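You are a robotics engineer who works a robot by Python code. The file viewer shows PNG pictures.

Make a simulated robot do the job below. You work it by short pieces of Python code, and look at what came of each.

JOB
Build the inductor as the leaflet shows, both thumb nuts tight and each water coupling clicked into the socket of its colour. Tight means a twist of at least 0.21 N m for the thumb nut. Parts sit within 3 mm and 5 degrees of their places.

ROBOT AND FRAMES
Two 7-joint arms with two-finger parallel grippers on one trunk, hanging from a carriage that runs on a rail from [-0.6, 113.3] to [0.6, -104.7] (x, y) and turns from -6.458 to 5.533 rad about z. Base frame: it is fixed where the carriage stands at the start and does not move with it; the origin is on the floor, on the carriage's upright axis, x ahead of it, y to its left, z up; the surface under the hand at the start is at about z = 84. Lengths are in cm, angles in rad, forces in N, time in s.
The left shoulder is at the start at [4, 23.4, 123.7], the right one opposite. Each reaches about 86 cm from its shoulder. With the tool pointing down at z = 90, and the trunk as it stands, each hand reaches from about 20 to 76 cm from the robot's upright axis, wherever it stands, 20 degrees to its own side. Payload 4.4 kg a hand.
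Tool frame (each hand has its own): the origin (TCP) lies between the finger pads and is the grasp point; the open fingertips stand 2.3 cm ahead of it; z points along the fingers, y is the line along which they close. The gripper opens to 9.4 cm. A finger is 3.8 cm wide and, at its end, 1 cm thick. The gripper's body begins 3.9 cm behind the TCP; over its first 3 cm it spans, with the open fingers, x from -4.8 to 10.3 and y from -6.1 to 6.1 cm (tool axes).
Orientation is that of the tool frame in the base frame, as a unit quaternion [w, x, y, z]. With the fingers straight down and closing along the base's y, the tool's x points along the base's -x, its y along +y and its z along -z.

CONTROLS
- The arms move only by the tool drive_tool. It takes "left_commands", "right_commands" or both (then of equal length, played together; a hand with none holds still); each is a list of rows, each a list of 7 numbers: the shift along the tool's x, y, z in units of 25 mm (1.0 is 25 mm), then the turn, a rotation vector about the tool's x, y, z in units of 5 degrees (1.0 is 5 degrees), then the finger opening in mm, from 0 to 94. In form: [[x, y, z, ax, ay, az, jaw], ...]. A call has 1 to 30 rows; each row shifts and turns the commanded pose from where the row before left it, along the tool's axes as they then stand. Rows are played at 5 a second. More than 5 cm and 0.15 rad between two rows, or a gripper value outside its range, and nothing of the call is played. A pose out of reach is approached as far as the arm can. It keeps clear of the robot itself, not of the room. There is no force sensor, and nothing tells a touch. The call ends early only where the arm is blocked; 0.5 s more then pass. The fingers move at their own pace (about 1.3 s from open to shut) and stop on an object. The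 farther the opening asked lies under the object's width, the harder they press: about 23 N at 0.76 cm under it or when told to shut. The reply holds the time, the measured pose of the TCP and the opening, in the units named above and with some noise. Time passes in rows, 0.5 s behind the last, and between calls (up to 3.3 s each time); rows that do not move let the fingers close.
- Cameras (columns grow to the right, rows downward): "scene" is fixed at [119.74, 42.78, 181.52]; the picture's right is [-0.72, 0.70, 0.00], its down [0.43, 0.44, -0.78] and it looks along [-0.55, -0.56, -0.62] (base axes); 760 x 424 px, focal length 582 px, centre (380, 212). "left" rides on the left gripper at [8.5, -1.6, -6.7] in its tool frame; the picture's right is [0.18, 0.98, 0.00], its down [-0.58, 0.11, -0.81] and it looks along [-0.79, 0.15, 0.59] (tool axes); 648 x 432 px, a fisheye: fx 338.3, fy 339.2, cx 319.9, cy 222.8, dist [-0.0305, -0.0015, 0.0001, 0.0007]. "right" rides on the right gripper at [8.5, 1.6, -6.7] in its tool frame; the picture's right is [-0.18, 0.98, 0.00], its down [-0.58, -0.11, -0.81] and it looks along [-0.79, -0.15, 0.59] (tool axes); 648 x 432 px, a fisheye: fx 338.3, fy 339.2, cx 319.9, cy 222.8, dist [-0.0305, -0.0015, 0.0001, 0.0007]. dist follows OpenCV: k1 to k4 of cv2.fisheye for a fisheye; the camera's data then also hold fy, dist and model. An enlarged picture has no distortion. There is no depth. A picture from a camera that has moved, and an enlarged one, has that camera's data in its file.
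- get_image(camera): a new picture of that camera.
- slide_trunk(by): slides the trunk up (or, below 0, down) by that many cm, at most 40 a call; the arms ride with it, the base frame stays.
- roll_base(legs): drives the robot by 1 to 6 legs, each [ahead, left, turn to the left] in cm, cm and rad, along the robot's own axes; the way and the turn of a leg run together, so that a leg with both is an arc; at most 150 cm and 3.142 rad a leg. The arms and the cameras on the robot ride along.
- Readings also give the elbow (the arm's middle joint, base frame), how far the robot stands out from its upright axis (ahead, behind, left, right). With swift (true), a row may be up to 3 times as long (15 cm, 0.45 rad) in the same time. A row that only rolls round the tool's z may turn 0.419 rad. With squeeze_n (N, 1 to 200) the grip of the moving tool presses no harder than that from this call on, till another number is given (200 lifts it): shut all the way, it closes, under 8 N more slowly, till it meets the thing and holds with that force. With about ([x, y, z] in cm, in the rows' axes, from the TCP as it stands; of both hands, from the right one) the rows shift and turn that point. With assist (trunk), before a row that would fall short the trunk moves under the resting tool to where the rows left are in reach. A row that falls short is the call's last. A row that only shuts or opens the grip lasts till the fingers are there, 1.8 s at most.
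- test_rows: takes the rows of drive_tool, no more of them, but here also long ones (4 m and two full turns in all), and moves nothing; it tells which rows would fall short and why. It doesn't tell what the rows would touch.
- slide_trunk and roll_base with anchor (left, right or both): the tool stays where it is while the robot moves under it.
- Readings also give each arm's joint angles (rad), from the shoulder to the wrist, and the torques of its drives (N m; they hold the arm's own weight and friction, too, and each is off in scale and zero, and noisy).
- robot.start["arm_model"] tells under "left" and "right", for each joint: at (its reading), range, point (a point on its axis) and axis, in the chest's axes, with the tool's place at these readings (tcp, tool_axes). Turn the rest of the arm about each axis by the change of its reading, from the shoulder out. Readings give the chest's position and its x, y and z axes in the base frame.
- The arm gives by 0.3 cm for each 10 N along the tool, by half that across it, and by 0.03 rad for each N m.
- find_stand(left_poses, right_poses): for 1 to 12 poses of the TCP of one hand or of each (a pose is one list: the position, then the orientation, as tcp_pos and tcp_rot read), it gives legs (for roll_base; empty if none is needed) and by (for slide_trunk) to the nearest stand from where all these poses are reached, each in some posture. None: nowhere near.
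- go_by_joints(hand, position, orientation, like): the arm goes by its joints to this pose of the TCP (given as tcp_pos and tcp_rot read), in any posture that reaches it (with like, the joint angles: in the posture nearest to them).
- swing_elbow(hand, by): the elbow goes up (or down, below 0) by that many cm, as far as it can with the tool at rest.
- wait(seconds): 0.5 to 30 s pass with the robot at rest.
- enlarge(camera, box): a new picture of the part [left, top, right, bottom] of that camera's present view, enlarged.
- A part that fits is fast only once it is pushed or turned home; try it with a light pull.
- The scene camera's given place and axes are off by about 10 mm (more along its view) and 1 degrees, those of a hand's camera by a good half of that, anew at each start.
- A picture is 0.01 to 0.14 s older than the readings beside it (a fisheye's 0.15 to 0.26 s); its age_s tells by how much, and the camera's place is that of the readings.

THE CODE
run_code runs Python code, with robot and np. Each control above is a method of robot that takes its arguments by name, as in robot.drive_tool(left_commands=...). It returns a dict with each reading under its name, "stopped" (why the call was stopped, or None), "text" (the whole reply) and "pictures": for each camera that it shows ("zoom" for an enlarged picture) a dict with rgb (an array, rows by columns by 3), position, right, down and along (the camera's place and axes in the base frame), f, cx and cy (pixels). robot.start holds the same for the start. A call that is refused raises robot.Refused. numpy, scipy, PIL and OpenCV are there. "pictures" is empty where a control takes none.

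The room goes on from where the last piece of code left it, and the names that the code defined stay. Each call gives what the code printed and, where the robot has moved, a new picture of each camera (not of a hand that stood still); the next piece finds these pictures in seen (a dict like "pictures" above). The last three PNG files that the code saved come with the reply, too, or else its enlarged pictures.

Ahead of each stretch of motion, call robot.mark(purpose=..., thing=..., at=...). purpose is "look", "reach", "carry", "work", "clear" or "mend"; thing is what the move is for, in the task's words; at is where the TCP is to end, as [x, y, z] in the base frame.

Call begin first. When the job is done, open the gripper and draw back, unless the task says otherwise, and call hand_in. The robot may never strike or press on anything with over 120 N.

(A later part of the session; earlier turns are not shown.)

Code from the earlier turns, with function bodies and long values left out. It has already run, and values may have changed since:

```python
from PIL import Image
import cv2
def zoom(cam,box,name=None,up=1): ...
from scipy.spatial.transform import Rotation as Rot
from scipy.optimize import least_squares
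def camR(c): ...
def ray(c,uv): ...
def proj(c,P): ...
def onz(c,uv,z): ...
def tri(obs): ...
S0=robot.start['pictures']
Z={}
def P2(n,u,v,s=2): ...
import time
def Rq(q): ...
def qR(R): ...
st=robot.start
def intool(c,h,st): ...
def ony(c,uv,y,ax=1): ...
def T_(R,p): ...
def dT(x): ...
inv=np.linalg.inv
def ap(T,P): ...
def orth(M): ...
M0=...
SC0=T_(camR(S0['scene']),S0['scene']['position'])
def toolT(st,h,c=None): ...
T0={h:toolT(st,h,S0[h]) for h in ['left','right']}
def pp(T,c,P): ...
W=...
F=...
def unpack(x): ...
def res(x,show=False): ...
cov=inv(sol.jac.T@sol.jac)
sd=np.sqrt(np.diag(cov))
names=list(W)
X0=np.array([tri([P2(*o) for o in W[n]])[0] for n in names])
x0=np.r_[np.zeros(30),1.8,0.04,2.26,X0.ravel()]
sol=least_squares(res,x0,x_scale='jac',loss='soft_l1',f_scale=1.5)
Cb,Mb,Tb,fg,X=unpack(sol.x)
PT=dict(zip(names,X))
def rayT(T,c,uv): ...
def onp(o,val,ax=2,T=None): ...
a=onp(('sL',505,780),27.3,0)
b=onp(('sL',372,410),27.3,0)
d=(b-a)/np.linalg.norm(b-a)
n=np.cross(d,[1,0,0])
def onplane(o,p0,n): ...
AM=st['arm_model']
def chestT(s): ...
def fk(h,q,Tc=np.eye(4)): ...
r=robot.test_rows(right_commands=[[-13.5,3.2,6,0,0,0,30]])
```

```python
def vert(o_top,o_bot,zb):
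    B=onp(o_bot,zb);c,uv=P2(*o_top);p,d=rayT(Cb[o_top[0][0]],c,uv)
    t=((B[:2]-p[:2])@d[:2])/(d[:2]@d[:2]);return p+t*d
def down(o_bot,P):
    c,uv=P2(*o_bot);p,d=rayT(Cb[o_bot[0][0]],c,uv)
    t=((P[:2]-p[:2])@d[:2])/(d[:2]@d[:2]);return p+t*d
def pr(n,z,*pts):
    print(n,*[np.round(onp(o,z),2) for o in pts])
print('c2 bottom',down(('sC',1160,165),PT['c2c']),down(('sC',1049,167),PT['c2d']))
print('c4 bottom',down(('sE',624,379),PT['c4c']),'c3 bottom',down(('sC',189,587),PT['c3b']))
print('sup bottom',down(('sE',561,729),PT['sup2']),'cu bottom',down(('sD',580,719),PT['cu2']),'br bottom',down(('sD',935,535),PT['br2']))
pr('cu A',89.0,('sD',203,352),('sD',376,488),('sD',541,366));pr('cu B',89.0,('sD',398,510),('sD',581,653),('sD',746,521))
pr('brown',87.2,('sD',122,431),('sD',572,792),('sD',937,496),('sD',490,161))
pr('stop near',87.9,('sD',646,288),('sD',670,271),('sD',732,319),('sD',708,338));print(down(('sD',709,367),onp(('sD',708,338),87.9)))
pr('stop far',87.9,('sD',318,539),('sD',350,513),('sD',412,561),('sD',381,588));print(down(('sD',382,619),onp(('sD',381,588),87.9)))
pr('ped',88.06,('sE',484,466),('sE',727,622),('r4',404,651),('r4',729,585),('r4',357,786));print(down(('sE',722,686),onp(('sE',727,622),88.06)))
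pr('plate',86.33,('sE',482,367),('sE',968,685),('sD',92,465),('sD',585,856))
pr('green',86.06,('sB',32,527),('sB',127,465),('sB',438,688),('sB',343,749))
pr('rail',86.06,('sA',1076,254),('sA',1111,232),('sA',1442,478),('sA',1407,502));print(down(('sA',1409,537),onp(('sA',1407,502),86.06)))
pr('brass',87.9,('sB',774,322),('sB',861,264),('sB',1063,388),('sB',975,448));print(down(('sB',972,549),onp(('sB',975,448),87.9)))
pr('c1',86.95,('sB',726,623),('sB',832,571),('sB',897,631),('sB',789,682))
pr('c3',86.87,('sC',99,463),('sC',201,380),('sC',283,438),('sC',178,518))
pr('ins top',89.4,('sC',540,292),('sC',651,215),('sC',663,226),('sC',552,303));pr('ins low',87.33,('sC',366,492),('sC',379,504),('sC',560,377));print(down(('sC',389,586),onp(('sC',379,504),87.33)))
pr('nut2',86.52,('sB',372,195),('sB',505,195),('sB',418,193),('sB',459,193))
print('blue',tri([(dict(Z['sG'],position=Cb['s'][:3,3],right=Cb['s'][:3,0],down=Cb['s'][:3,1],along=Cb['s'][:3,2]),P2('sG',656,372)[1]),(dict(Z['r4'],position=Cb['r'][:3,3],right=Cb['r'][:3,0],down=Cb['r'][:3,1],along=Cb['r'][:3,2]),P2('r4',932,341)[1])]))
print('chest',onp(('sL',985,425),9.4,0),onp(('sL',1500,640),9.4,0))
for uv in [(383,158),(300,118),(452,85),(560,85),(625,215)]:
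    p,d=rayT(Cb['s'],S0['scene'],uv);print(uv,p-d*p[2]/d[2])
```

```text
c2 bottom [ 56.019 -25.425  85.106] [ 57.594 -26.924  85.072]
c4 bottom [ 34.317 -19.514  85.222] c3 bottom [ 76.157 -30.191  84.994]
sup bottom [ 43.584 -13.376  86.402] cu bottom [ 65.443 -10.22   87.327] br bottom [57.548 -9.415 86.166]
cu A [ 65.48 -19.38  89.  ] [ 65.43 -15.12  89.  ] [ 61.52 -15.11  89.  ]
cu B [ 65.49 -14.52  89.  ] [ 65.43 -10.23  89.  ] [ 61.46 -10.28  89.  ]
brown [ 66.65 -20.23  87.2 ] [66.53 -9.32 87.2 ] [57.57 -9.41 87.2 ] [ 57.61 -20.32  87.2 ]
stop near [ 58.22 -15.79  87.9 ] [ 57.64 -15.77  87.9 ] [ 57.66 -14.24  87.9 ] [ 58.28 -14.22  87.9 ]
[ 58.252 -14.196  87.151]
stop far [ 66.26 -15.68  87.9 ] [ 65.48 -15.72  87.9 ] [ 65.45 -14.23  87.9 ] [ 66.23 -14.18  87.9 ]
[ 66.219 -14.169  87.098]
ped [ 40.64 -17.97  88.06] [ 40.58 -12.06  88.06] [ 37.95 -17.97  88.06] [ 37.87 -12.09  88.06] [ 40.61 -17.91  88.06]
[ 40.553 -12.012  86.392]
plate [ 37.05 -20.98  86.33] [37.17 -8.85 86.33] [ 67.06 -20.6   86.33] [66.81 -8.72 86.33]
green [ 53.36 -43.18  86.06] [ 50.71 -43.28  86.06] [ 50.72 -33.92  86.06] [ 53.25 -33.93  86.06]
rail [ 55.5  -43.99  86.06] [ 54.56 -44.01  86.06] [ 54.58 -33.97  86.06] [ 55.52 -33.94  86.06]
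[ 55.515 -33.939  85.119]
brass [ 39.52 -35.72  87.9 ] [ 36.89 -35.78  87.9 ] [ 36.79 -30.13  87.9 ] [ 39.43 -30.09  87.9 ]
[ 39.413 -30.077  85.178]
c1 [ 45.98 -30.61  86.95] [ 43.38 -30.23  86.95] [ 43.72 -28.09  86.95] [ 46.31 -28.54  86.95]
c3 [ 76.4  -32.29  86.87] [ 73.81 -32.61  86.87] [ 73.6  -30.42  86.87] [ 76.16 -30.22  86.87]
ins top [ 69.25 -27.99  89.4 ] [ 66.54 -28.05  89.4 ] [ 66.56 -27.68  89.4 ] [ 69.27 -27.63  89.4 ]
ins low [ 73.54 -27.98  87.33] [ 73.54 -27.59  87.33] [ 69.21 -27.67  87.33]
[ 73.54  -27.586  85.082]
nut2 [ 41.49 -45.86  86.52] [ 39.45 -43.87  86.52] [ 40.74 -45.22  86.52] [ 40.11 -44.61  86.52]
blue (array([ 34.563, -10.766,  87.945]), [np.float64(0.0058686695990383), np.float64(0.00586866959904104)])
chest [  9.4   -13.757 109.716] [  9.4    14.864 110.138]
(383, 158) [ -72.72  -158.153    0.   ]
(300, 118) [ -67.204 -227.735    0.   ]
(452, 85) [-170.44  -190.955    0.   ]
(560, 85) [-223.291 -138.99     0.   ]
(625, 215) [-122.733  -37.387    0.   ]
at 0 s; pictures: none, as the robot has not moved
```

```python
src=r'''
from scipy.ndimage import map_coordinates,gaussian_filter
V={}   # all parameters
OBJ={} # name -> dict(shape=fn, frame=fn)
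PIC={} # name -> dict(cam=pinhole data, kind, shot, objs)
SHOT={} # shot -> (hand, T tool nominal, gap)
def setp(n,v):
    for k,a in zip('xyzabc',v): V[n+'.'+k]=float(a)
def getp(n): return np.array([V[n+'.'+k] for k in 'xyzabc'])
def keys(n,s='xyzabc'): return [n+'.'+k for k in s]
def Rz(a): return Rot.from_euler('z',a).as_matrix()
def eul(v):
    ca,sa,cb,sb,cc,sc=np.cos(v[3]),np.sin(v[3]),np.cos(v[4]),np.sin(v[4]),np.cos(v[5]),np.sin(v[5])
    return np.array([[cc*cb,cc*sb*sa-sc*ca,cc*sb*ca+sc*sa,v[0]],[sc*cb,sc*sb*sa+cc*ca,sc*sb*ca-cc*sa,v[1]],[-sb,cb*sa,cb*ca,v[2]],[0,0,0,1]])
def uneul(T):
    c,b,a=Rot.from_matrix(T[:3,:3]).as_euler('ZYX');return np.r_[T[:3,3],a,b,c]
def poseT(n): return eul(getp(n))
def shotT(s): return SHOT[s][1]@poseT('T'+s)
def camT(pn):
    p=PIC[pn]
    if p['kind']=='scene':
        v=getp('scene');return T_(eul(v)[:3,:3]@SC0[:3,:3],SC0[:3,3]+v[:3])
    return shotT(p['shot'])@M0[p['kind']]@poseT('M'+p['kind'])
def objT(o):
    f=OBJ[o].get('frame')
    return (f() if f else np.eye(4))@poseT(OBJ[o].get('pose',o))
def B(x0,x1,y0,y1,z0,z1,r=0,edges=True): return ('b',x0,x1,y0,y1,z0,z1,r,edges)
def C(x,y,z0,z1,r,ch=0,edges=True): return ('c',x,y,z0,z1,r,ch,edges)
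def H(x,y,z,r): return ('h',x,y,z,r)
def L(*pts): return ('l',np.array(pts,float))
def samples(prims,eye,counts=None,ds=0.25):
    P=[];D=[];cn=[];it=iter(counts) if counts is not None else None
    def N(l):
        n=next(it) if it else int(np.clip(round(l/ds),2,40));cn.append(n);return n
    def line(a,b):
        a=np.array(a,float);b=np.array(b,float);l=np.sqrt(((b-a)**2).sum())+1e-9;n=N(l);m=min(0.08/l,0.2)
        t=m+(1-2*m)*(np.arange(n)+.5)/n;P.append(a+t[:,None]*(b-a));D.append(np.tile((b-a)/l,(n,1)))
    def circ(x,y,z,r):
        n=N(max(2*np.pi*r,6*ds*4));t=2*np.pi*np.arange(n)/n
        P.append(np.c_[x+r*np.cos(t),y+r*np.sin(t),np.full(n,z)]);D.append(np.c_[-np.sin(t),np.cos(t),np.zeros(n)])
    for p in prims:
        if p[0]=='b':
            _,x0,x1,y0,y1,z0,z1,r,e=p
            if not e: continue
            for z in ((z0,z1) if e!='top' else (z1,)):
                line((x0+r,y0,z),(x1-r,y0,z));line((x0+r,y1,z),(x1-r,y1,z));line((x0,y0+r,z),(x0,y1-r,z));line((x1,y0+r,z),(x1,y1-r,z))
            if r==0:
                for x in (x0,x1):
                    for y in (y0,y1): line((x,y,z0),(x,y,z1))
        elif p[0]=='c':
            _,x,y,z0,z1,r,ch,e=p
            if not e: continue
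            if e!='side':
                circ(x,y,z1,r-ch)
                if e!='top': circ(x,y,z0,r)
            a=np.arctan2(eye[1]-y,eye[0]-x);d=np.hypot(eye[1]-y,eye[0]-x);b=np.arccos(min(r/d,1))
            for s in (1,-1): line((x+r*np.cos(a+s*b),y+r*np.sin(a+s*b),z0),(x+r*np.cos(a+s*b),y+r*np.sin(a+s*b),z1-ch))
        elif p[0]=='h': circ(*p[1:])
        elif p[0]=='l':
            for a,b in zip(p[1][:-1],p[1][1:]): line(a,b)
    if not P: return np.zeros((0,3)),np.zeros((0,3)),cn
    return np.vstack(P),np.vstack(D),cn
def hidden(prims,eye,P,eps=0.025):
    h=np.zeros(len(P),bool);d=eye-P;d=np.where(np.abs(d)<1e-9,1e-9,d)
    for p in prims:
        if p[0]=='b':
            lo=np.array([p[1],p[3],p[5]])+eps;hi=np.array([p[2],p[4],p[6]])-eps
            t1=(lo-P)/d;t2=(hi-P)/d;ta=np.minimum(t1,t2).max(1);tb=np.maximum(t1,t2).min(1)
            h|=(ta<tb)&(tb>0)&(ta<1)
        elif p[0]=='c':
            _,x,y,z0,z1,r,ch,e=p;r=r-eps;q=P[:,:2]-[x,y];a=(d[:,:2]**2).sum(1);b=(q*d[:,:2]).sum(1);c=(q**2).sum(1)-r*r
            s=b*b-a*c;ok=s>0;s=np.sqrt(np.maximum(s,0));t1=(z0+eps-P[:,2])/d[:,2];t2=(z1-eps-P[:,2])/d[:,2]
            ta=np.maximum((-b-s)/a,np.minimum(t1,t2));tb=np.minimum((-b+s)/a,np.maximum(t1,t2))
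            h|=ok&(ta<tb)&(tb>0)&(ta<1)
    return h
def gripper(g):
    g=g/2;o=[B(-2.75,2.75,-5.1,5.1,-12,-3.85,0,False),B(-4.9,-2,-1.7,1.7,-8,-3.7,0,False),C(0,0,-22,-8,5.0,0,False)]
    for s in (1,-1):
        for a,b,z0,z1 in [(-0.05,1.1,-4,2.35),(0,1.5,-4,0.5),(0.3,1.9,-4.2,-2.6)]:
            y=sorted([s*(g+a),s*(g+b)]);o.append(B(-1.97,1.97,y[0],y[1],z0,z1,0,False))
    return o
def prep(pn):
    p=PIC[pn]
    if 'im' not in p:
        a=np.sqrt(p['cam']['rgb'].astype(np.float32)/255+0.01)
        p['im']=[gaussian_filter(a[...,k],p.get('blur',0.7)) for k in range(3)]
    return p['im']
def visible(pn,o,ds=0.25):
    p=PIC[pn];Tc=camT(pn);To=objT(o);eye=ap(inv(To),Tc[:3,3]);P,D,cn=samples(OBJ[o]['shape'](),eye,None,ds)
    if len(P)==0: return P,D,cn,np.zeros(0,bool)
    Pw=ap(To,P);q=ap(inv(Tc),Pw);uv=pp(Tc,p['cam'],Pw);Hh,Ww=p['cam']['rgb'].shape[:2]
    ok=(q[:,2]>1)&(uv[:,0]>4)&(uv[:,0]<Ww-5)&(uv[:,1]>4)&(uv[:,1]<Hh-5)
    if ok.any():
        for o2 in p['objs']:
            T2=inv(objT(o2));i=np.where(ok)[0];ok[i[hidden(OBJ[o2]['shape'](),ap(T2,Tc[:3,3]),ap(T2,Pw[i]))]]=False
        for s in p.get('hands',[]):
            T2=inv(shotT(s));i=np.where(ok)[0];ok[i[hidden(gripper(SHOT[s][2]),ap(T2,Tc[:3,3]),ap(T2,Pw[i]),0)]]=False
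        for m in p.get('mask',[]): ok&=~((uv[:,0]>m[0])&(uv[:,0]<m[2])&(uv[:,1]>m[1])&(uv[:,1]<m[3]))
    return Pw,D@To[:3,:3].T,cn,ok
def match(pn,o,Rcm,thr=0.012,ds=0.25):
    p=PIC[pn];Tc=camT(pn);Pw,D,cn,ok=visible(pn,o,ds);i=np.where(ok)[0]
    if len(i)<3: return None
    uv=pp(Tc,p['cam'],Pw[i]);t=pp(Tc,p['cam'],Pw[i]+0.01*D[i])-uv;t/=np.linalg.norm(t,axis=1)[:,None]+1e-12;n=np.c_[-t[:,1],t[:,0]]
    sc=np.median(p['cam']['f']/ap(inv(Tc),Pw[i])[:,2]);R=max(Rcm*sc,2.0)
    s=np.arange(-R-1,R+1.01,0.5);im=prep(pn);prof=0
    for a in (-2,-1,0,1,2):
        X=uv[:,None,:]+s[None,:,None]*n[:,None,:]+a*t[:,None,:]
        prof=prof+np.stack([map_coordinates(c,[X[...,1],X[...,0]],order=1,mode='nearest') for c in im],-1)/5
    g=np.linalg.norm(prof[:,2:]-prof[:,:-2],axis=2);s=s[1:-1]
    pk=np.zeros_like(g,bool);pk[:,1:-1]=(g[:,1:-1]>=g[:,:-2])&(g[:,1:-1]>g[:,2:])
    w=np.sqrt(g)*np.exp(-0.5*(s/(0.8*R))**2)*pk;j=np.clip(w.argmax(1),1,len(s)-2);k=np.arange(len(j))
    a,b,c=g[k,j-1],g[k,j],g[k,j+1];off=s[j]+0.5*np.clip(0.5*(a-c)/(a-2*b+c-1e-12),-1,1)
    good=(b>thr)&(w.max(1)>0)
    return dict(pn=pn,o=o,cn=cn,i=i[good],n=n[good],m=(uv+off[:,None]*n)[good],sc=sc,sig=np.hypot(0.4,0.018*sc),tot=len(i))
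def mres(m):
    Tc=camT(m['pn']);To=objT(m['o']);P,_,_=samples(OBJ[m['o']]['shape'](),ap(inv(To),Tc[:3,3]),m['cn'])
    return ((pp(Tc,PIC[m['pn']]['cam'],ap(To,P[m['i']]))-m['m'])*m['n']).sum(1)
def fit(pairs,free,radii=(0.3,0.15,0.08,0.05),extra=None,show=True,ds=0.25,thr=0.012):
    ks=list(free);mu=np.array([free[k][0] if isinstance(free[k],tuple) else V[k] for k in ks]);sg=np.array([free[k][1] if isinstance(free[k],tuple) else free[k] for k in ks])
    class Tr(dict):
        def __getitem__(s,k): used.add(k);return dict.__getitem__(s,k)
    global V
    for Rcm in radii:
        ms=[m for m in (match(pn,o,Rcm,thr,ds) for pn,o in pairs) if m is not None and len(m['i'])>2]
        dep=[];V0=V
        for m in ms:
            used=set();V=Tr(V0);mres(m);dep.append([j for j,k in enumerate(ks) if k in used])
        V=V0
        for it in range(4):
            x=np.array([V[k] for k in ks]);A=np.diag(1/sg**2);b=-(x-mu)/sg**2
            for m,dp in zip(ms,dep):
                r=mres(m);J=np.zeros((len(r),len(ks)))
                for j in dp:
                    V[ks[j]]=x[j]+1e-5;J[:,j]=(mres(m)-r)/1e-5;V[ks[j]]=x[j]
                c=max(m['sig'],0.3*Rcm*m['sc']);w=1/(1+(r/c)**2)/m['sig']**2*0.15
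                A+=J.T@(J*w[:,None]);b-=J.T@(w*r)
            if extra:
                r=np.array(extra());J=np.zeros((len(r),len(ks)))
                for j in range(len(ks)):
                    V[ks[j]]=x[j]+1e-5;J[:,j]=(np.array(extra())-r)/1e-5;V[ks[j]]=x[j]
                A+=J.T@J;b-=J.T@r
            x=x+np.linalg.solve(A,b)
            for k,v in zip(ks,x): V[k]=float(v)
    sd=np.sqrt(np.diag(inv(A)))
    if show:
        print(' | '.join('%s/%s %d/%d %.2fmm'%(m['pn'],m['o'],len(m['i']),m['tot'],10*np.median(np.abs(mres(m)))/m['sc']) for m in ms))
        print('  '.join('%s=%.3f(%.3f)'%(k,V[k],s) for k,s in zip(ks,sd)))
    return dict(zip(ks,sd))
def overlay(pn,fn=None,objs=None,up=2,crop=None):
    p=PIC[pn];im=cv2.resize(p['cam']['rgb'],None,fx=up,fy=up,interpolation=cv2.INTER_CUBIC)
    im=(255*(im/255.)**0.8).astype(np.uint8)
    for o in (objs if objs is not None else p['objs']):
        Pw,D,cn,ok=visible(pn,o,0.12)
        for u,v in (pp(camT(pn),p['cam'],Pw[ok])+.5)*up-.5: cv2.circle(im,(int(round(u*16)),int(round(v*16))),20,(0,255,255),-1,cv2.LINE_AA,4)
    if crop: im=im[crop[1]:crop[3],crop[0]:crop[2]]
    if fn: Image.fromarray(im).save(fn)
    return im
'''
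exec(src)
setp('scene',np.r_[sol.x[:3],Rot.from_rotvec(sol.x[3:6]).as_euler('ZYX')[::-1]])
setp('Mright',uneul(dT(sol.x[6:12])));setp('Mleft',uneul(dT(sol.x[12:18])))
SHOT['r0']=('right',T0['right'],9.4);SHOT['l0']=('left',T0['left'],9.4)
setp('Tr0',uneul(dT(sol.x[18:24])));setp('Tl0',uneul(dT(sol.x[24:30])))
V.update(cux=2.0,cuy0=0.3,cuy1=4.6,zbr=-1.8,zpl=-2.7,sy=2.6,sr=0.4,sz=3.15,bx0=-5.9,bx1=3.1,by=5.45,sn0=-5.8,sn1=-5.2,sf0=2.05,sf1=2.8,sty=0.77,stz=-1.0,
  px0=-26.45,px1=3.5,py=6.0,zb=-3.9,su0=-21.25,su1=-19.85,suy=1.55,pe0=-25.6,pe1=-22.9,pey=2.95,pez=-0.95,pinx=-24.3,piny=1.5,pr1=0.5,pr2=0.3,pinz=1.05,lx0=-18.1,lx1=-9.05,ly0=4.15,ly1=5.55)
def fix_shape():
    v=V
    return [B(-v['cux'],v['cux'],v['cuy0'],v['cuy1'],v['zbr'],0),B(-v['cux'],v['cux'],-v['cuy1'],-v['cuy0'],v['zbr'],0),
     C(0,v['sy'],0,v['sz'],v['sr'],0.1,'top'),C(0,-v['sy'],0,v['sz'],v['sr'],0.1,'top'),B(v['bx0'],v['bx1'],-v['by'],v['by'],v['zpl'],v['zbr']),
     B(v['sn0'],v['sn1'],-v['sty'],v['sty'],v['zbr'],v['stz']),B(v['sf0'],v['sf1'],-v['sty'],v['sty'],v['zbr'],v['stz']),
     B(v['px0'],v['px1'],-v['py'],v['py'],v['zb'],v['zpl'],0.8,'top'),B(v['su0'],v['su1'],-v['suy'],v['suy'],v['zpl'],0),B(v['pe0'],v['pe1'],-v['pey'],v['pey'],v['zpl'],v['pez']),
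     C(v['pinx'],-v['piny'],v['pez'],v['pinz'],v['pr1'],0.1,'top'),C(v['pinx'],v['piny'],v['pez'],v['pinz'],v['pr2'],0.1,'top'),
     L(*[(v[a],v[b],v['zpl']+0.02) for a,b in [('lx0','ly0'),('lx1','ly0'),('lx1','ly1'),('lx0','ly1'),('lx0','ly0')]])]
OBJ['fix']=dict(shape=fix_shape);setp('fix',[63.5,-14.85,89.0,0,0,0.007])
V.update(tx=2.0,ty0=0.35,ty1=4.8,tz=0.6,thr=0.48,lw=0.45,lh=0.9,l0=-1.2,l1=-21.3,skx=-6.6,skr=1.0,skz0=0.9,skz=2.3,skh=0.5,bor=0.75,rg0=-9.0,rg1=-11.8,rg2=-14.1,rg3=-16.9)
def coil_shape():
    v=V;o=[B(v['l1'],v['l1']+2*v['lw'],-v['sy']+v['lw'],v['sy']-v['lw'],0,v['lh'])]
    for s in (1,-1):
        y=s*v['sy'];a=sorted([s*v['ty0'],s*v['ty1']])
        o+=[B(-v['tx'],v['tx'],a[0],a[1],0,v['tz'],0.3),H(0,y,v['tz'],v['thr']),B(v['l1'],v['l0'],y-v['lw'],y+v['lw'],0,v['lh']),
            C(v['skx'],y,v['skz0'],v['skz'],v['skr'],0.02),H(v['skx'],y,v['skz'],v['skh']),C(v['skx'],y,0,v['skz0'],v['bor'],0,False)]
        for k in range(4): o.append(B(v['rg%d'%k]-0.07,v['rg%d'%k]+0.07,y-0.4,y+0.4,v['lh'],v['lh']+0.15,0,False))
    return o
OBJ['coil']=dict(shape=coil_shape)
def rigid(A,Bm):
    A=np.array(A,float);Bm=np.array(Bm,float);R=orth((Bm-Bm.mean(0)).T@(A-A.mean(0)))
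    if np.linalg.det(R)<0:
        u,s,vt=np.linalg.svd((Bm-Bm.mean(0)).T@(A-A.mean(0)));R=u@np.diag([1,1,-1])@vt
    return T_(R,Bm.mean(0)-R@A.mean(0))
Tc_=rigid([(0,-2.6,.6),(0,2.6,.6),(-6.6,-2.6,2.3),(-6.6,2.6,2.3),(-21.1,3.05,.9),(-21.1,-3.05,.9)],[PT[k] for k in ['tabR','tabB','redsock','bluesock','coilc1','coilc2']])
print(ap(inv(Tc_),[PT[k] for k in ['tabR','tabB','redsock','bluesock','coilc1','coilc2']]));setp('coil',uneul(Tc_));print(getp('coil'))
V['l1']=-21.0
V.update(gx=1.3,gy=4.6,gz=1.0,ghr=0.47)
OBJ['green']=dict(shape=lambda:[B(-V['gx'],V['gx'],-V['gy'],V['gy'],0,V['gz'],0.35),H(0,V['sy'],V['gz'],V['ghr']),H(0,-V['sy'],V['gz'],V['ghr'])]);setp('green',[52.0,-38.63,85.08,0,0,0.01])
V.update(qx=1.3,qy=2.8,qz=2.8,qh1=0.56,qh2=0.36)
OBJ['brass']=dict(shape=lambda:[B(-V['qx'],V['qx'],-V['qy'],V['qy'],0,V['qz'],0.3),H(0,-V['piny'],V['qz'],V['qh1']),H(0,V['piny'],V['qz'],V['qh2'])]);setp('brass',[38.14,-32.94,85.1,0,0,np.pi+0.012])
V.update(cx=1.3,cy=1.08,cz=1.82,ci=0.55,cd=1.1)
def con_shape():
    v=V;x,y,z,i,d=v['cx'],v['cy'],v['cz'],v['ci'],v['cd']
    o=[B(-x,x,-y,y,d,z,0,False),B(-x,x,-y,-i,0,z,0,False),B(-x,x,i,y,0,z,0,False),L((-x,-y,z),(x,-y,z),(x,y,z),(-x,y,z),(-x,-y,z)),L((-x,-y,0),(x,-y,0)),L((-x,y,0),(x,y,0))]
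    for s in (x,-x): o.append(L((s,-y,z),(s,-y,0),(s,-i,0),(s,-i,d),(s,i,d),(s,i,0),(s,y,0),(s,y,z)))
    return o
for n,p in dict(c1=[44.85,-29.37,85.12,0,0,-0.15],c2=[55.94,-27.11,85.1,0,0,0.815],c3=[75.0,-31.38,85.04,0,0,0.09],c4=[32.77,-20.15,85.18,0,0,-0.49]).items():
    OBJ[n]=dict(shape=con_shape);setp(n,p)
V.update(it=0.2,il=7.0,ih1=2.25,ih2=4.33,iw=2.7)
def ins_shape():
    v=V;t,l,a,b,w=v['it'],v['il'],v['ih1'],v['ih2'],v['iw']
    pr_=[(0,0),(l,0),(l,a),(w,a),(w,b),(0,b),(0,0)]
    return [B(0,l,-t,t,0,a,0,False),B(0,w,-t,t,0,b,0,False)]+[L(*[(x,s,z) for x,z in pr_]) for s in (t,-t)]+[L((x,-t,z),(x,t,z)) for x,z in pr_[:-1]]
OBJ['ins']=dict(shape=ins_shape);setp('ins',[66.55,-27.86,85.08,0,0,0.012])
V.update(rkl=2.7,rkw=0.75,rkh=0.9,rkg=0.27)
OBJ['rack']=dict(shape=lambda:[B(-V['rkl'],V['rkl'],V['rkg'],V['rkg']+V['rkw'],0,V['rkh']),B(-V['rkl'],V['rkl'],-V['rkg']-V['rkw'],-V['rkg'],0,V['rkh'])]);setp('rack',[70.2,-27.8,85.08,0,0,0.01])
OBJ['rail']=dict(shape=lambda:[B(-0.48,0.48,-5,5,0,1.0)]);setp('rail',[55.04,-38.97,85.08,0,0,0.0])
V.update(nr=1.42,nh=1.2,nhr=0.43)
for n,p in dict(nut1=[29.4,-27.7,85.36,0,0,0],nut2=[40.43,-44.93,85.32,0,0,0]).items():
    OBJ[n]=dict(shape=lambda:[C(0,0,0,V['nh'],V['nr'],0.04),H(0,0,V['nh'],V['nhr'])]);setp(n,p)
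V.update(kr=1.0,kz0=1.0,kz1=2.9,kz2=4.0,kr1=0.45,kr0=0.47)
for n,p in dict(blue=[34.56,-10.77,85.1,0,0,0],red=[23.15,-19.96,84.0,0,0,0]).items():
    OBJ[n]=dict(shape=lambda:[C(0,0,0,V['kz0'],V['kr0'],0,'side'),C(0,0,V['kz0'],V['kz1'],V['kr'],0.06),C(0,0,V['kz1'],V['kz2'],V['kr1'],0.05,'top')]);setp(n,p)
ALL0=['fix','coil','green','brass','c1','c2','c3','c4','ins','rack','rail','nut1','nut2','blue','red']
for n in ['sA','sB','sC','sD','sE']: PIC[n]=dict(cam=Z[n],kind='scene',objs=list(ALL0),hands=['l0','r0'])
for n in ['r1','r2','r3','r4','rf1']: PIC[n]=dict(cam=Z[n],kind='right',shot='r0',objs=list(ALL0),hands=['r0'],blur=1.0)
PIC['l1']=dict(cam=Z['l1'],kind='left',shot='l0',objs=list(ALL0),hands=['l0'])
overlay('sA','a.png');overlay('sC','b.png');overlay('sE','c.png')
```

```text
[[  0.024  -2.596   0.634]
 [  0.019   2.601   0.629]
 [ -6.72   -2.632   2.232]
 [ -6.747   2.623   2.249]
 [-20.979   3.07    0.92 ]
 [-20.996  -3.066   0.935]]
[ 66.448 -55.181  84.055   0.031   0.105  -1.222]
at 0 s; pictures: a.png, b.png, c.png
```

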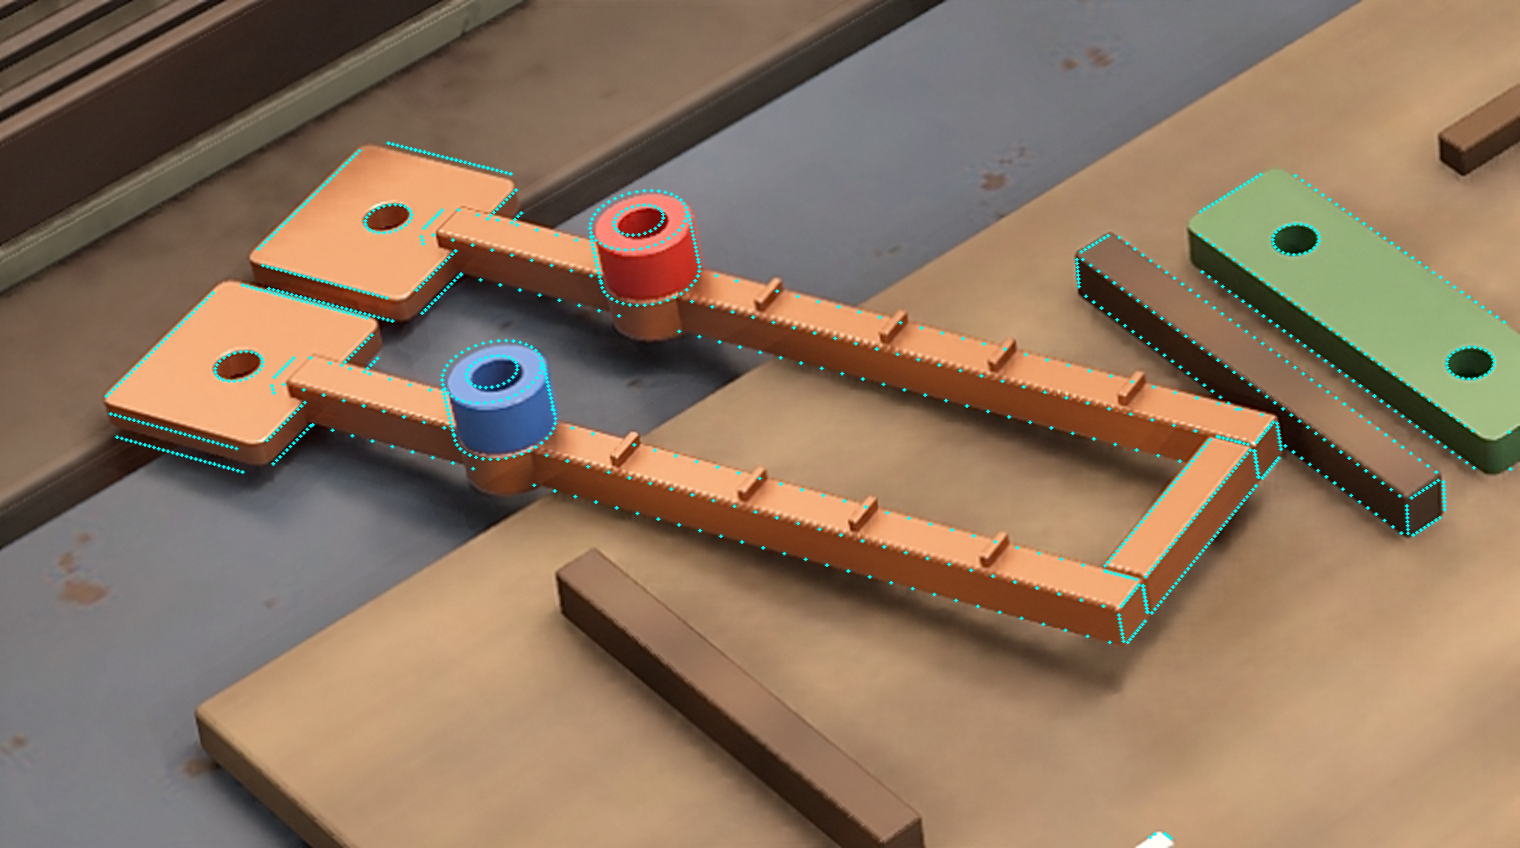

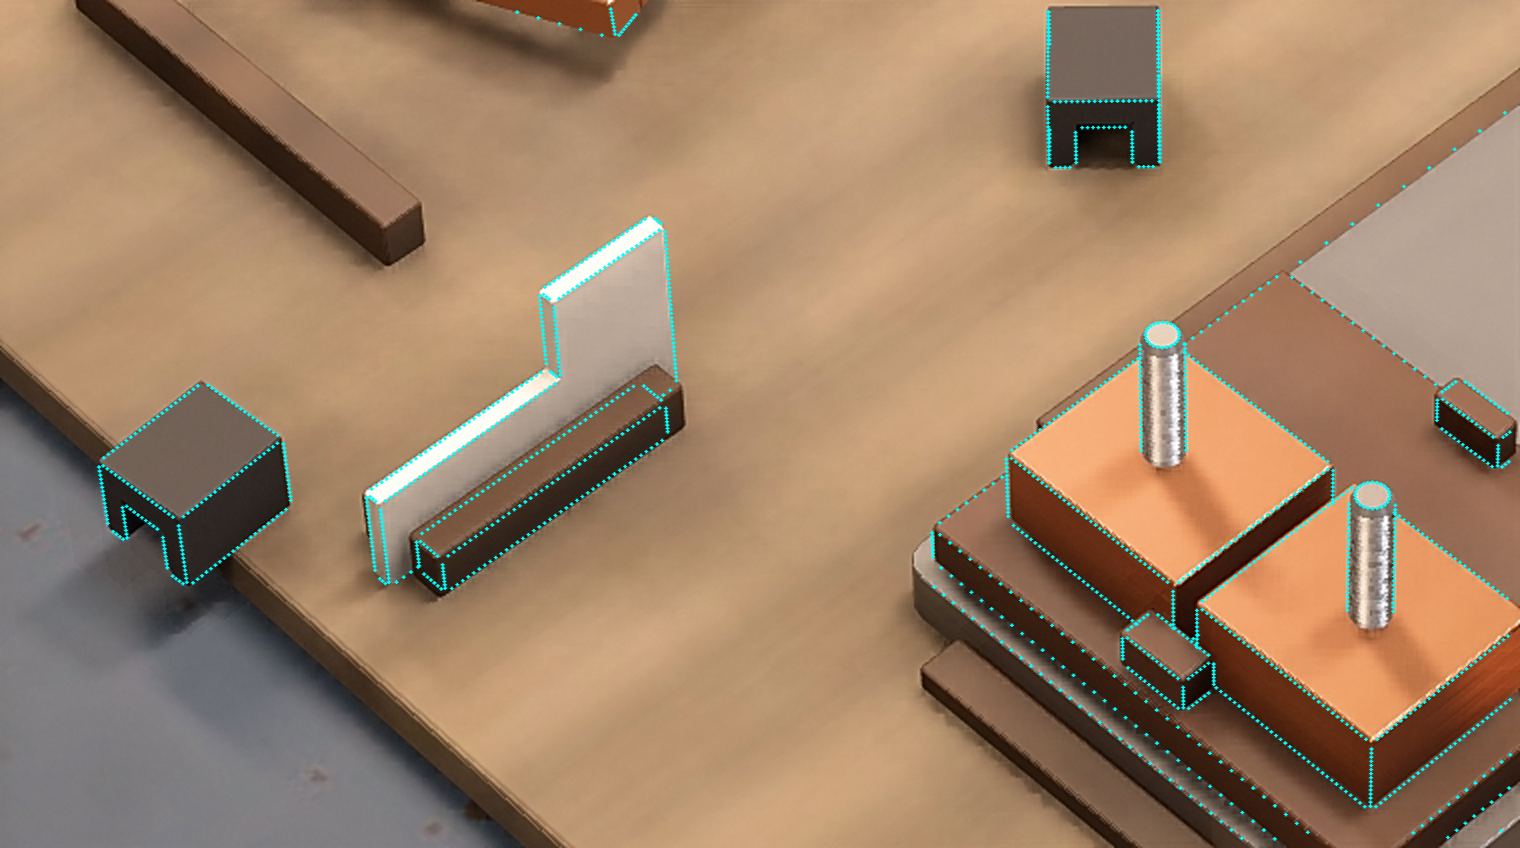

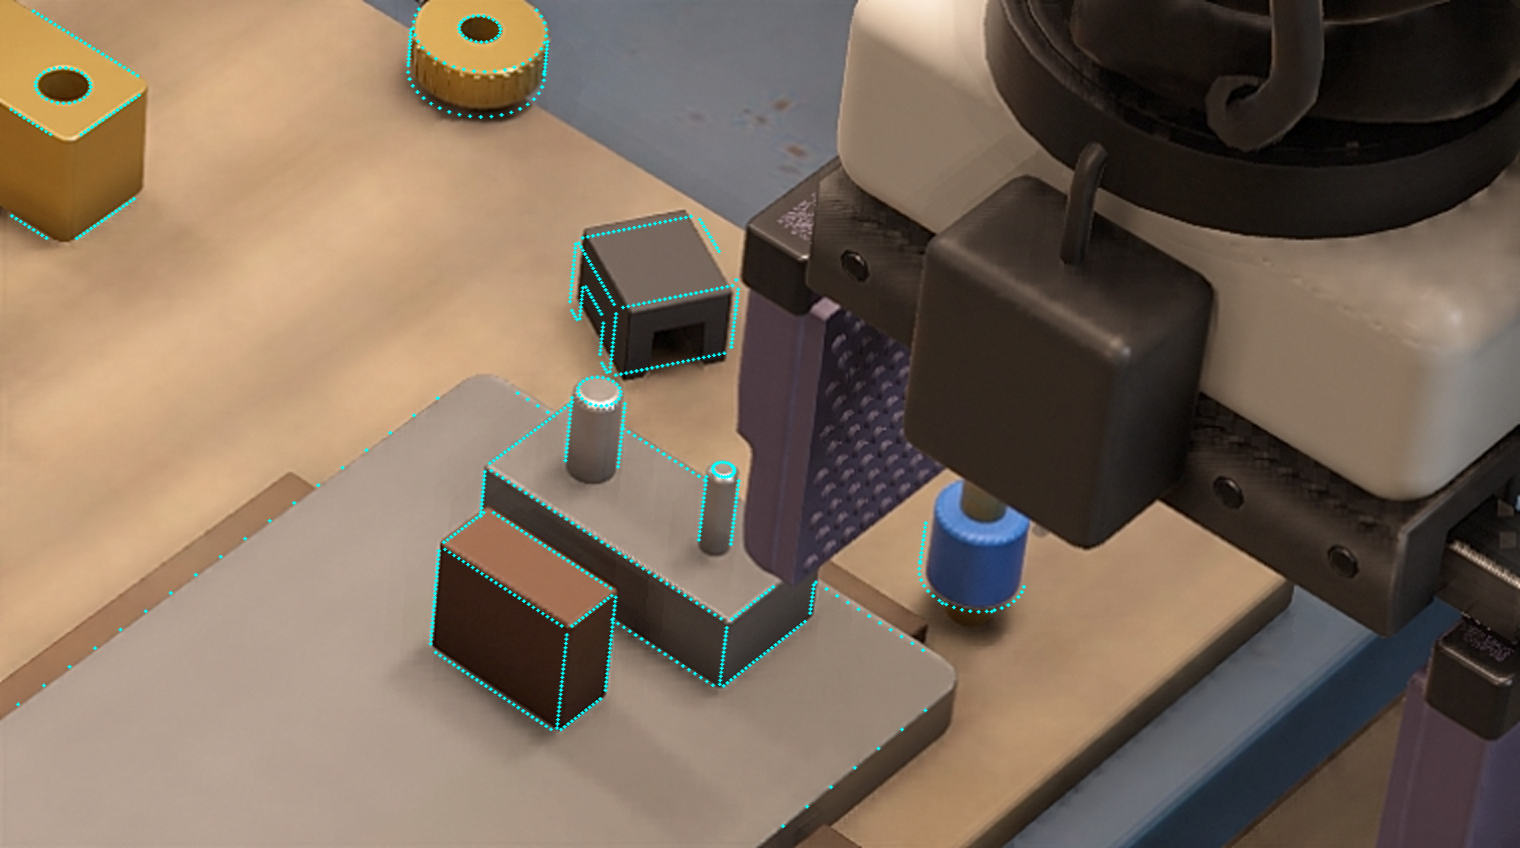

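```python
V.update({'c4.c':-0.49+np.pi/2,'ty1':4.55,'l0':-1.5,'skx':-6.73,'skz':2.24,'skr':0.95,'skh':0.47,'rkl':2.95,'rkw':0.78,'rkg':0.25,'rack.x':70.0,'nh':1.0,'nut1.z':85.56,'nut2.z':85.52,'nr':1.38,'kr':0.9,'rkh':0.98,'fw':1.807,'fy':0.07,'fz':2.26,'zboard':85.1})
FING=[(h[0]+'0',sx,sy,o) for h,sx,sy,o in F]
for n in ['rf2']: PIC[n]=dict(cam=Z[n],kind='right',shot='r0',objs=[],hands=['r0'])
for n in ['lf1','lf2']: PIC[n]=dict(cam=Z[n],kind='left',shot='l0',objs=[],hands=['l0'])
for n in ['sG','sH']: PIC[n]=dict(cam=Z[n],kind='scene',objs=[],hands=[])
def fing_res():
    r=[]
    for s,sx,sy,o in FING:
        c,uv=P2(*o);r+=list((pp(camT(o[0]),c,ap(shotT(s),[sx*V['fw'],sy*(SHOT[s][2]/2+V['fy']),V['fz']]))[0]-uv)/2.5)
    return r
ONB=['green','brass','c1','c2','c3','c4','ins','rack','rail','blue']
def ex0(): return fing_res()+[(V[o+'.z']-V['zboard'])/0.02 for o in ONB]+[(V['nut1.z']-V['nut2.z'])/0.02]
def campri():
    f={}
    for k in 'xyz': f['scene.'+k]=(0,1.0)
    for k in 'abc': f['scene.'+k]=(0,0.017)
    for h in ('left','right'):
        for k in 'xyz': f['M%s.%s'%(h,k)]=(0,0.4)
        for k in 'abc': f['M%s.%s'%(h,k)]=(0,0.008)
    return f
def shotpri(s,sp=0.06,sr=0.0015):
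    f={}
    for k in 'xyz': f['T%s.%s'%(s,k)]=(0,sp)
    for k in 'abc': f['T%s.%s'%(s,k)]=(0,sr)
    return f
free=campri();free.update(shotpri('r0'));free.update(shotpri('l0'))
for o in ALL0:
    if o=='red': continue
    for k in ('xyzabc' if o=='coil' else 'xyz' if o in('nut1','nut2','blue') else 'xyzc'): free[o+'.'+k]=0.3 if k in 'xyz' else 0.05
SHP=[k for k in V if '.' not in k and k not in ('zb','bor','rg0','rg1','rg2','rg3','fw','fy','fz')]
for k in SHP: free[k]=0.1
free.update(fw=(1.8,0.1),fy=(0.04,0.03),fz=(2.26,0.04))
pairs=[(p,o) for p in ['sA','sB','sC','sD','sE','r1','r3','r4','rf1','l1'] for o in ALL0 if o!='red']
t=time.time();sd=fit(pairs,free,(0.15,0.08,0.05),ex0);print(time.time()-t)
overlay('r3','a.png');overlay('sB','b.png');overlay('r4','c.png')
```

```text
sA/coil 661/663 0.09mm | sA/green 152/152 0.02mm | sA/rail 138/138 0.33mm | sB/fix 70/70 0.14mm | sB/coil 60/62 0.10mm | sB/green 174/174 0.03mm | sB/brass 132/132 0.05mm | sB/c1 85/87 0.06mm | sB/c4 18/18 0.03mm | sB/rail 104/104 0.31mm | sB/nut1 87/87 0.10mm | sB/nut2 87/87 0.14mm | sC/fix 516/519 0.08mm | sC/coil 13/13 0.09mm | sC/c2 84/85 0.10mm | sC/c3 86/87 0.08mm | sC/ins 119/119 0.04mm | sC/rack 114/115 0.04mm | sD/fix 750/751 0.07mm | sD/c2 29/29 0.16mm | sE/fix 290/292 0.14mm | sE/brass 63/63 0.05mm | sE/c4 87/87 0.08mm | sE/nut1 76/76 0.10mm | sE/blue 19/19 0.06mm | r1/fix 482/502 0.26mm | r1/coil 586/622 0.65mm | r1/green 140/174 0.65mm | r1/brass 124/124 0.18mm | r1/c1 81/87 0.16mm | r1/c2 76/87 0.47mm | r1/c3 89/89 0.36mm | r1/c4 73/80 0.24mm | r1/ins 96/105 0.67mm | r1/rack 128/128 0.83mm | r1/rail 141/144 0.22mm | r1/nut1 77/85 0.13mm | r1/nut2 87/87 0.35mm | r1/blue 73/80 0.31mm | r3/coil 332/336 0.19mm | r3/green 174/174 0.03mm | r3/c2 86/87 0.05mm | r3/c3 89/89 0.13mm | r3/ins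 96/105 0.09mm | r3/rack 107/128 0.13mm | r3/rail 138/144 0.40mm | r4/fix 475/485 0.14mm | r4/c4 76/80 0.16mm | r4/nut1 8/8 0.07mm | r4/blue 63/80 0.13mm | rf1/coil 274/282 0.21mm | l1/fix 691/704 0.20mm | l1/coil 325/325 0.36mm | l1/green 3/3 0.02mm | l1/c2 85/87 0.13mm | l1/c3 83/87 0.28mm | l1/ins 112/115 0.17mm | l1/rack 93/97 0.16mm | l1/rail 46/46 0.39mm
scene.x=-0.127(0.133)  scene.y=-0.475(0.136)  scene.z=-0.314(0.127)  scene.a=-0.005(0.001)  scene.b=-0.007(0.001)  scene.c=0.008(0.002)  Mleft.x=0.405(0.032)  Mleft.y=-0.282(0.042)  Mleft.z=-0.477(0.052)  Mleft.a=-0.006(0.002)  Mleft.b=-0.004(0.002)  Mleft.c=0.002(0.002)  Mright.x=-0.129(0.033)  Mright.y=-0.330(0.040)  Mright.z=-0.273(0.045)  Mright.a=-0.000(0.002)  Mright.b=-0.001(0.002)  Mright.c=-0.007(0.002)  Tr0.x=-0.000(0.048)  Tr0.y=0.022(0.046)  Tr0.z=-0.002(0.044)  Tr0.a=0.001(0.001)  Tr0.b=-0.000(0.001)  Tr0.c=-0.000(0.001)  Tl0.x=0.033(0.053)  Tl0.y=-0.011(0.048)  Tl0.z=0.035(0.047)  Tl0.a=-0.000(0.001)  Tl0.b=-0.000(0.001)  Tl0.c=0.001(0.001)  fix.x=63.550(0.047)  fix.y=-14.860(0.047)  fix.z=89.030(0.047)  fix.c=0.006(0.002)  coil.x=66.513(0.071)  coil.y=-55.232(0.064)  coil.z=84.199(0.052)  coil.a=0.033(0.001)  coil.b=0.099(0.001)  coil.c=-1.221(0.002)  green.x=52.049(0.052)  green.y=-38.675(0.046)  green.z=85.123(0.048)  green.c=0.012(0.002)  brass.x=38.180(0.049)  brass.y=-32.950(0.046)  brass.z=85.121(0.049)  brass.c=3.166(0.005)  c1.x=44.875(0.048)  c1.y=-29.410(0.044)  c1.z=85.123(0.049)  c1.c=-0.167(0.010)  c2.x=55.993(0.047)  c2.y=-27.127(0.044)  c2.z=85.136(0.048)  c2.c=0.812(0.005)  c3.x=75.048(0.056)  c3.y=-31.430(0.061)  c3.z=85.109(0.050)  c3.c=0.102(0.007)  c4.x=32.813(0.046)  c4.y=-20.137(0.047)  c4.z=85.148(0.049)  c4.c=1.068(0.005)  ins.x=66.636(0.051)  ins.y=-27.865(0.051)  ins.z=85.131(0.050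)  ins.c=0.005(0.003)  rack.x=70.123(0.053)  rack.y=-27.836(0.054)  rack.z=85.135(0.049)  rack.c=0.008(0.003)  rail.x=55.136(0.053)  rail.y=-38.960(0.047)  rail.z=85.168(0.048)  rail.c=0.004(0.002)  nut1.x=29.437(0.049)  nut1.y=-27.688(0.050)  nut1.z=85.562(0.051)  nut2.x=40.449(0.059)  nut2.y=-44.955(0.052)  nut2.z=85.553(0.052)  blue.x=34.651(0.049)  blue.y=-10.735(0.050)  blue.z=85.126(0.051)  cux=1.963(0.005)  cuy0=0.257(0.007)  cuy1=4.574(0.008)  zbr=-1.784(0.010)  zpl=-2.732(0.011)  sy=2.606(0.004)  sr=0.391(0.004)  sz=3.146(0.014)  bx0=-5.885(0.010)  bx1=3.084(0.009)  by=5.482(0.009)  sn0=-5.697(0.018)  sn1=-5.131(0.015)  sf0=2.095(0.020)  sf1=2.857(0.015)  sty=0.774(0.011)  stz=-0.918(0.019)  px0=-26.560(0.027)  px1=3.528(0.011)  py=6.012(0.009)  su0=-21.215(0.024)  su1=-19.874(0.023)  suy=1.556(0.010)  pe0=-25.616(0.026)  pe1=-22.904(0.024)  pey=2.971(0.008)  pez=-1.019(0.014)  pinx=-24.257(0.025)  piny=1.502(0.006)  pr1=0.488(0.007)  pr2=0.299(0.007)  pinz=0.989(0.016)  lx0=-18.051(0.022)  lx1=-9.005(0.020)  ly0=4.096(0.009)  ly1=5.524(0.010)  tx=2.008(0.010)  ty0=0.302(0.013)  ty1=4.612(0.012)  tz=0.548(0.012)  thr=0.443(0.011)  lw=0.464(0.004)  lh=0.920(0.009)  l0=-1.584(0.028)  l1=-21.028(0.026)  skx=-6.719(0.016)  skr=0.998(0.007)  skz0=0.905(0.019)  skz=2.176(0.012)  skh=0.487(0.009)  gx=1.298(0.005)  gy=4.594(0.011)  gz=0.934(0.012)  ghr=0.447(0.006)  qx=1.292(0.008)  qy=2.797(0.013)  qz=2.732(0.017)  qh1=0.507(0.010)  qh2=0.315(0.014)  cx=1.286(0.005)  cy=1.097(0.004)  cz=1.827(0.012)  ci=0.544(0.008)  cd=1.160(0.021)  it=0.208(0.005)  il=6.968(0.022)  ih1=2.250(0.025)  ih2=4.312(0.025)  iw=2.660(0.020)  rkl=2.982(0.014)  rkw=0.843(0.013)  rkh=1.072(0.018)  rkg=0.246(0.011)  nr=1.419(0.006)  nh=0.926(0.019)  nhr=0.407(0.008)  kr=0.885(0.007)  kz0=0.974(0.036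)  kz1=2.852(0.045)  kz2=3.940(0.045)  kr1=0.437(0.009)  kr0=0.458(0.049)  zboard=85.132(0.048)  fw=1.813(0.017)  fy=0.085(0.017)  fz=2.274(0.036)
46.447107553482056
at 0 s; pictures: a.png, b.png, c.png
```

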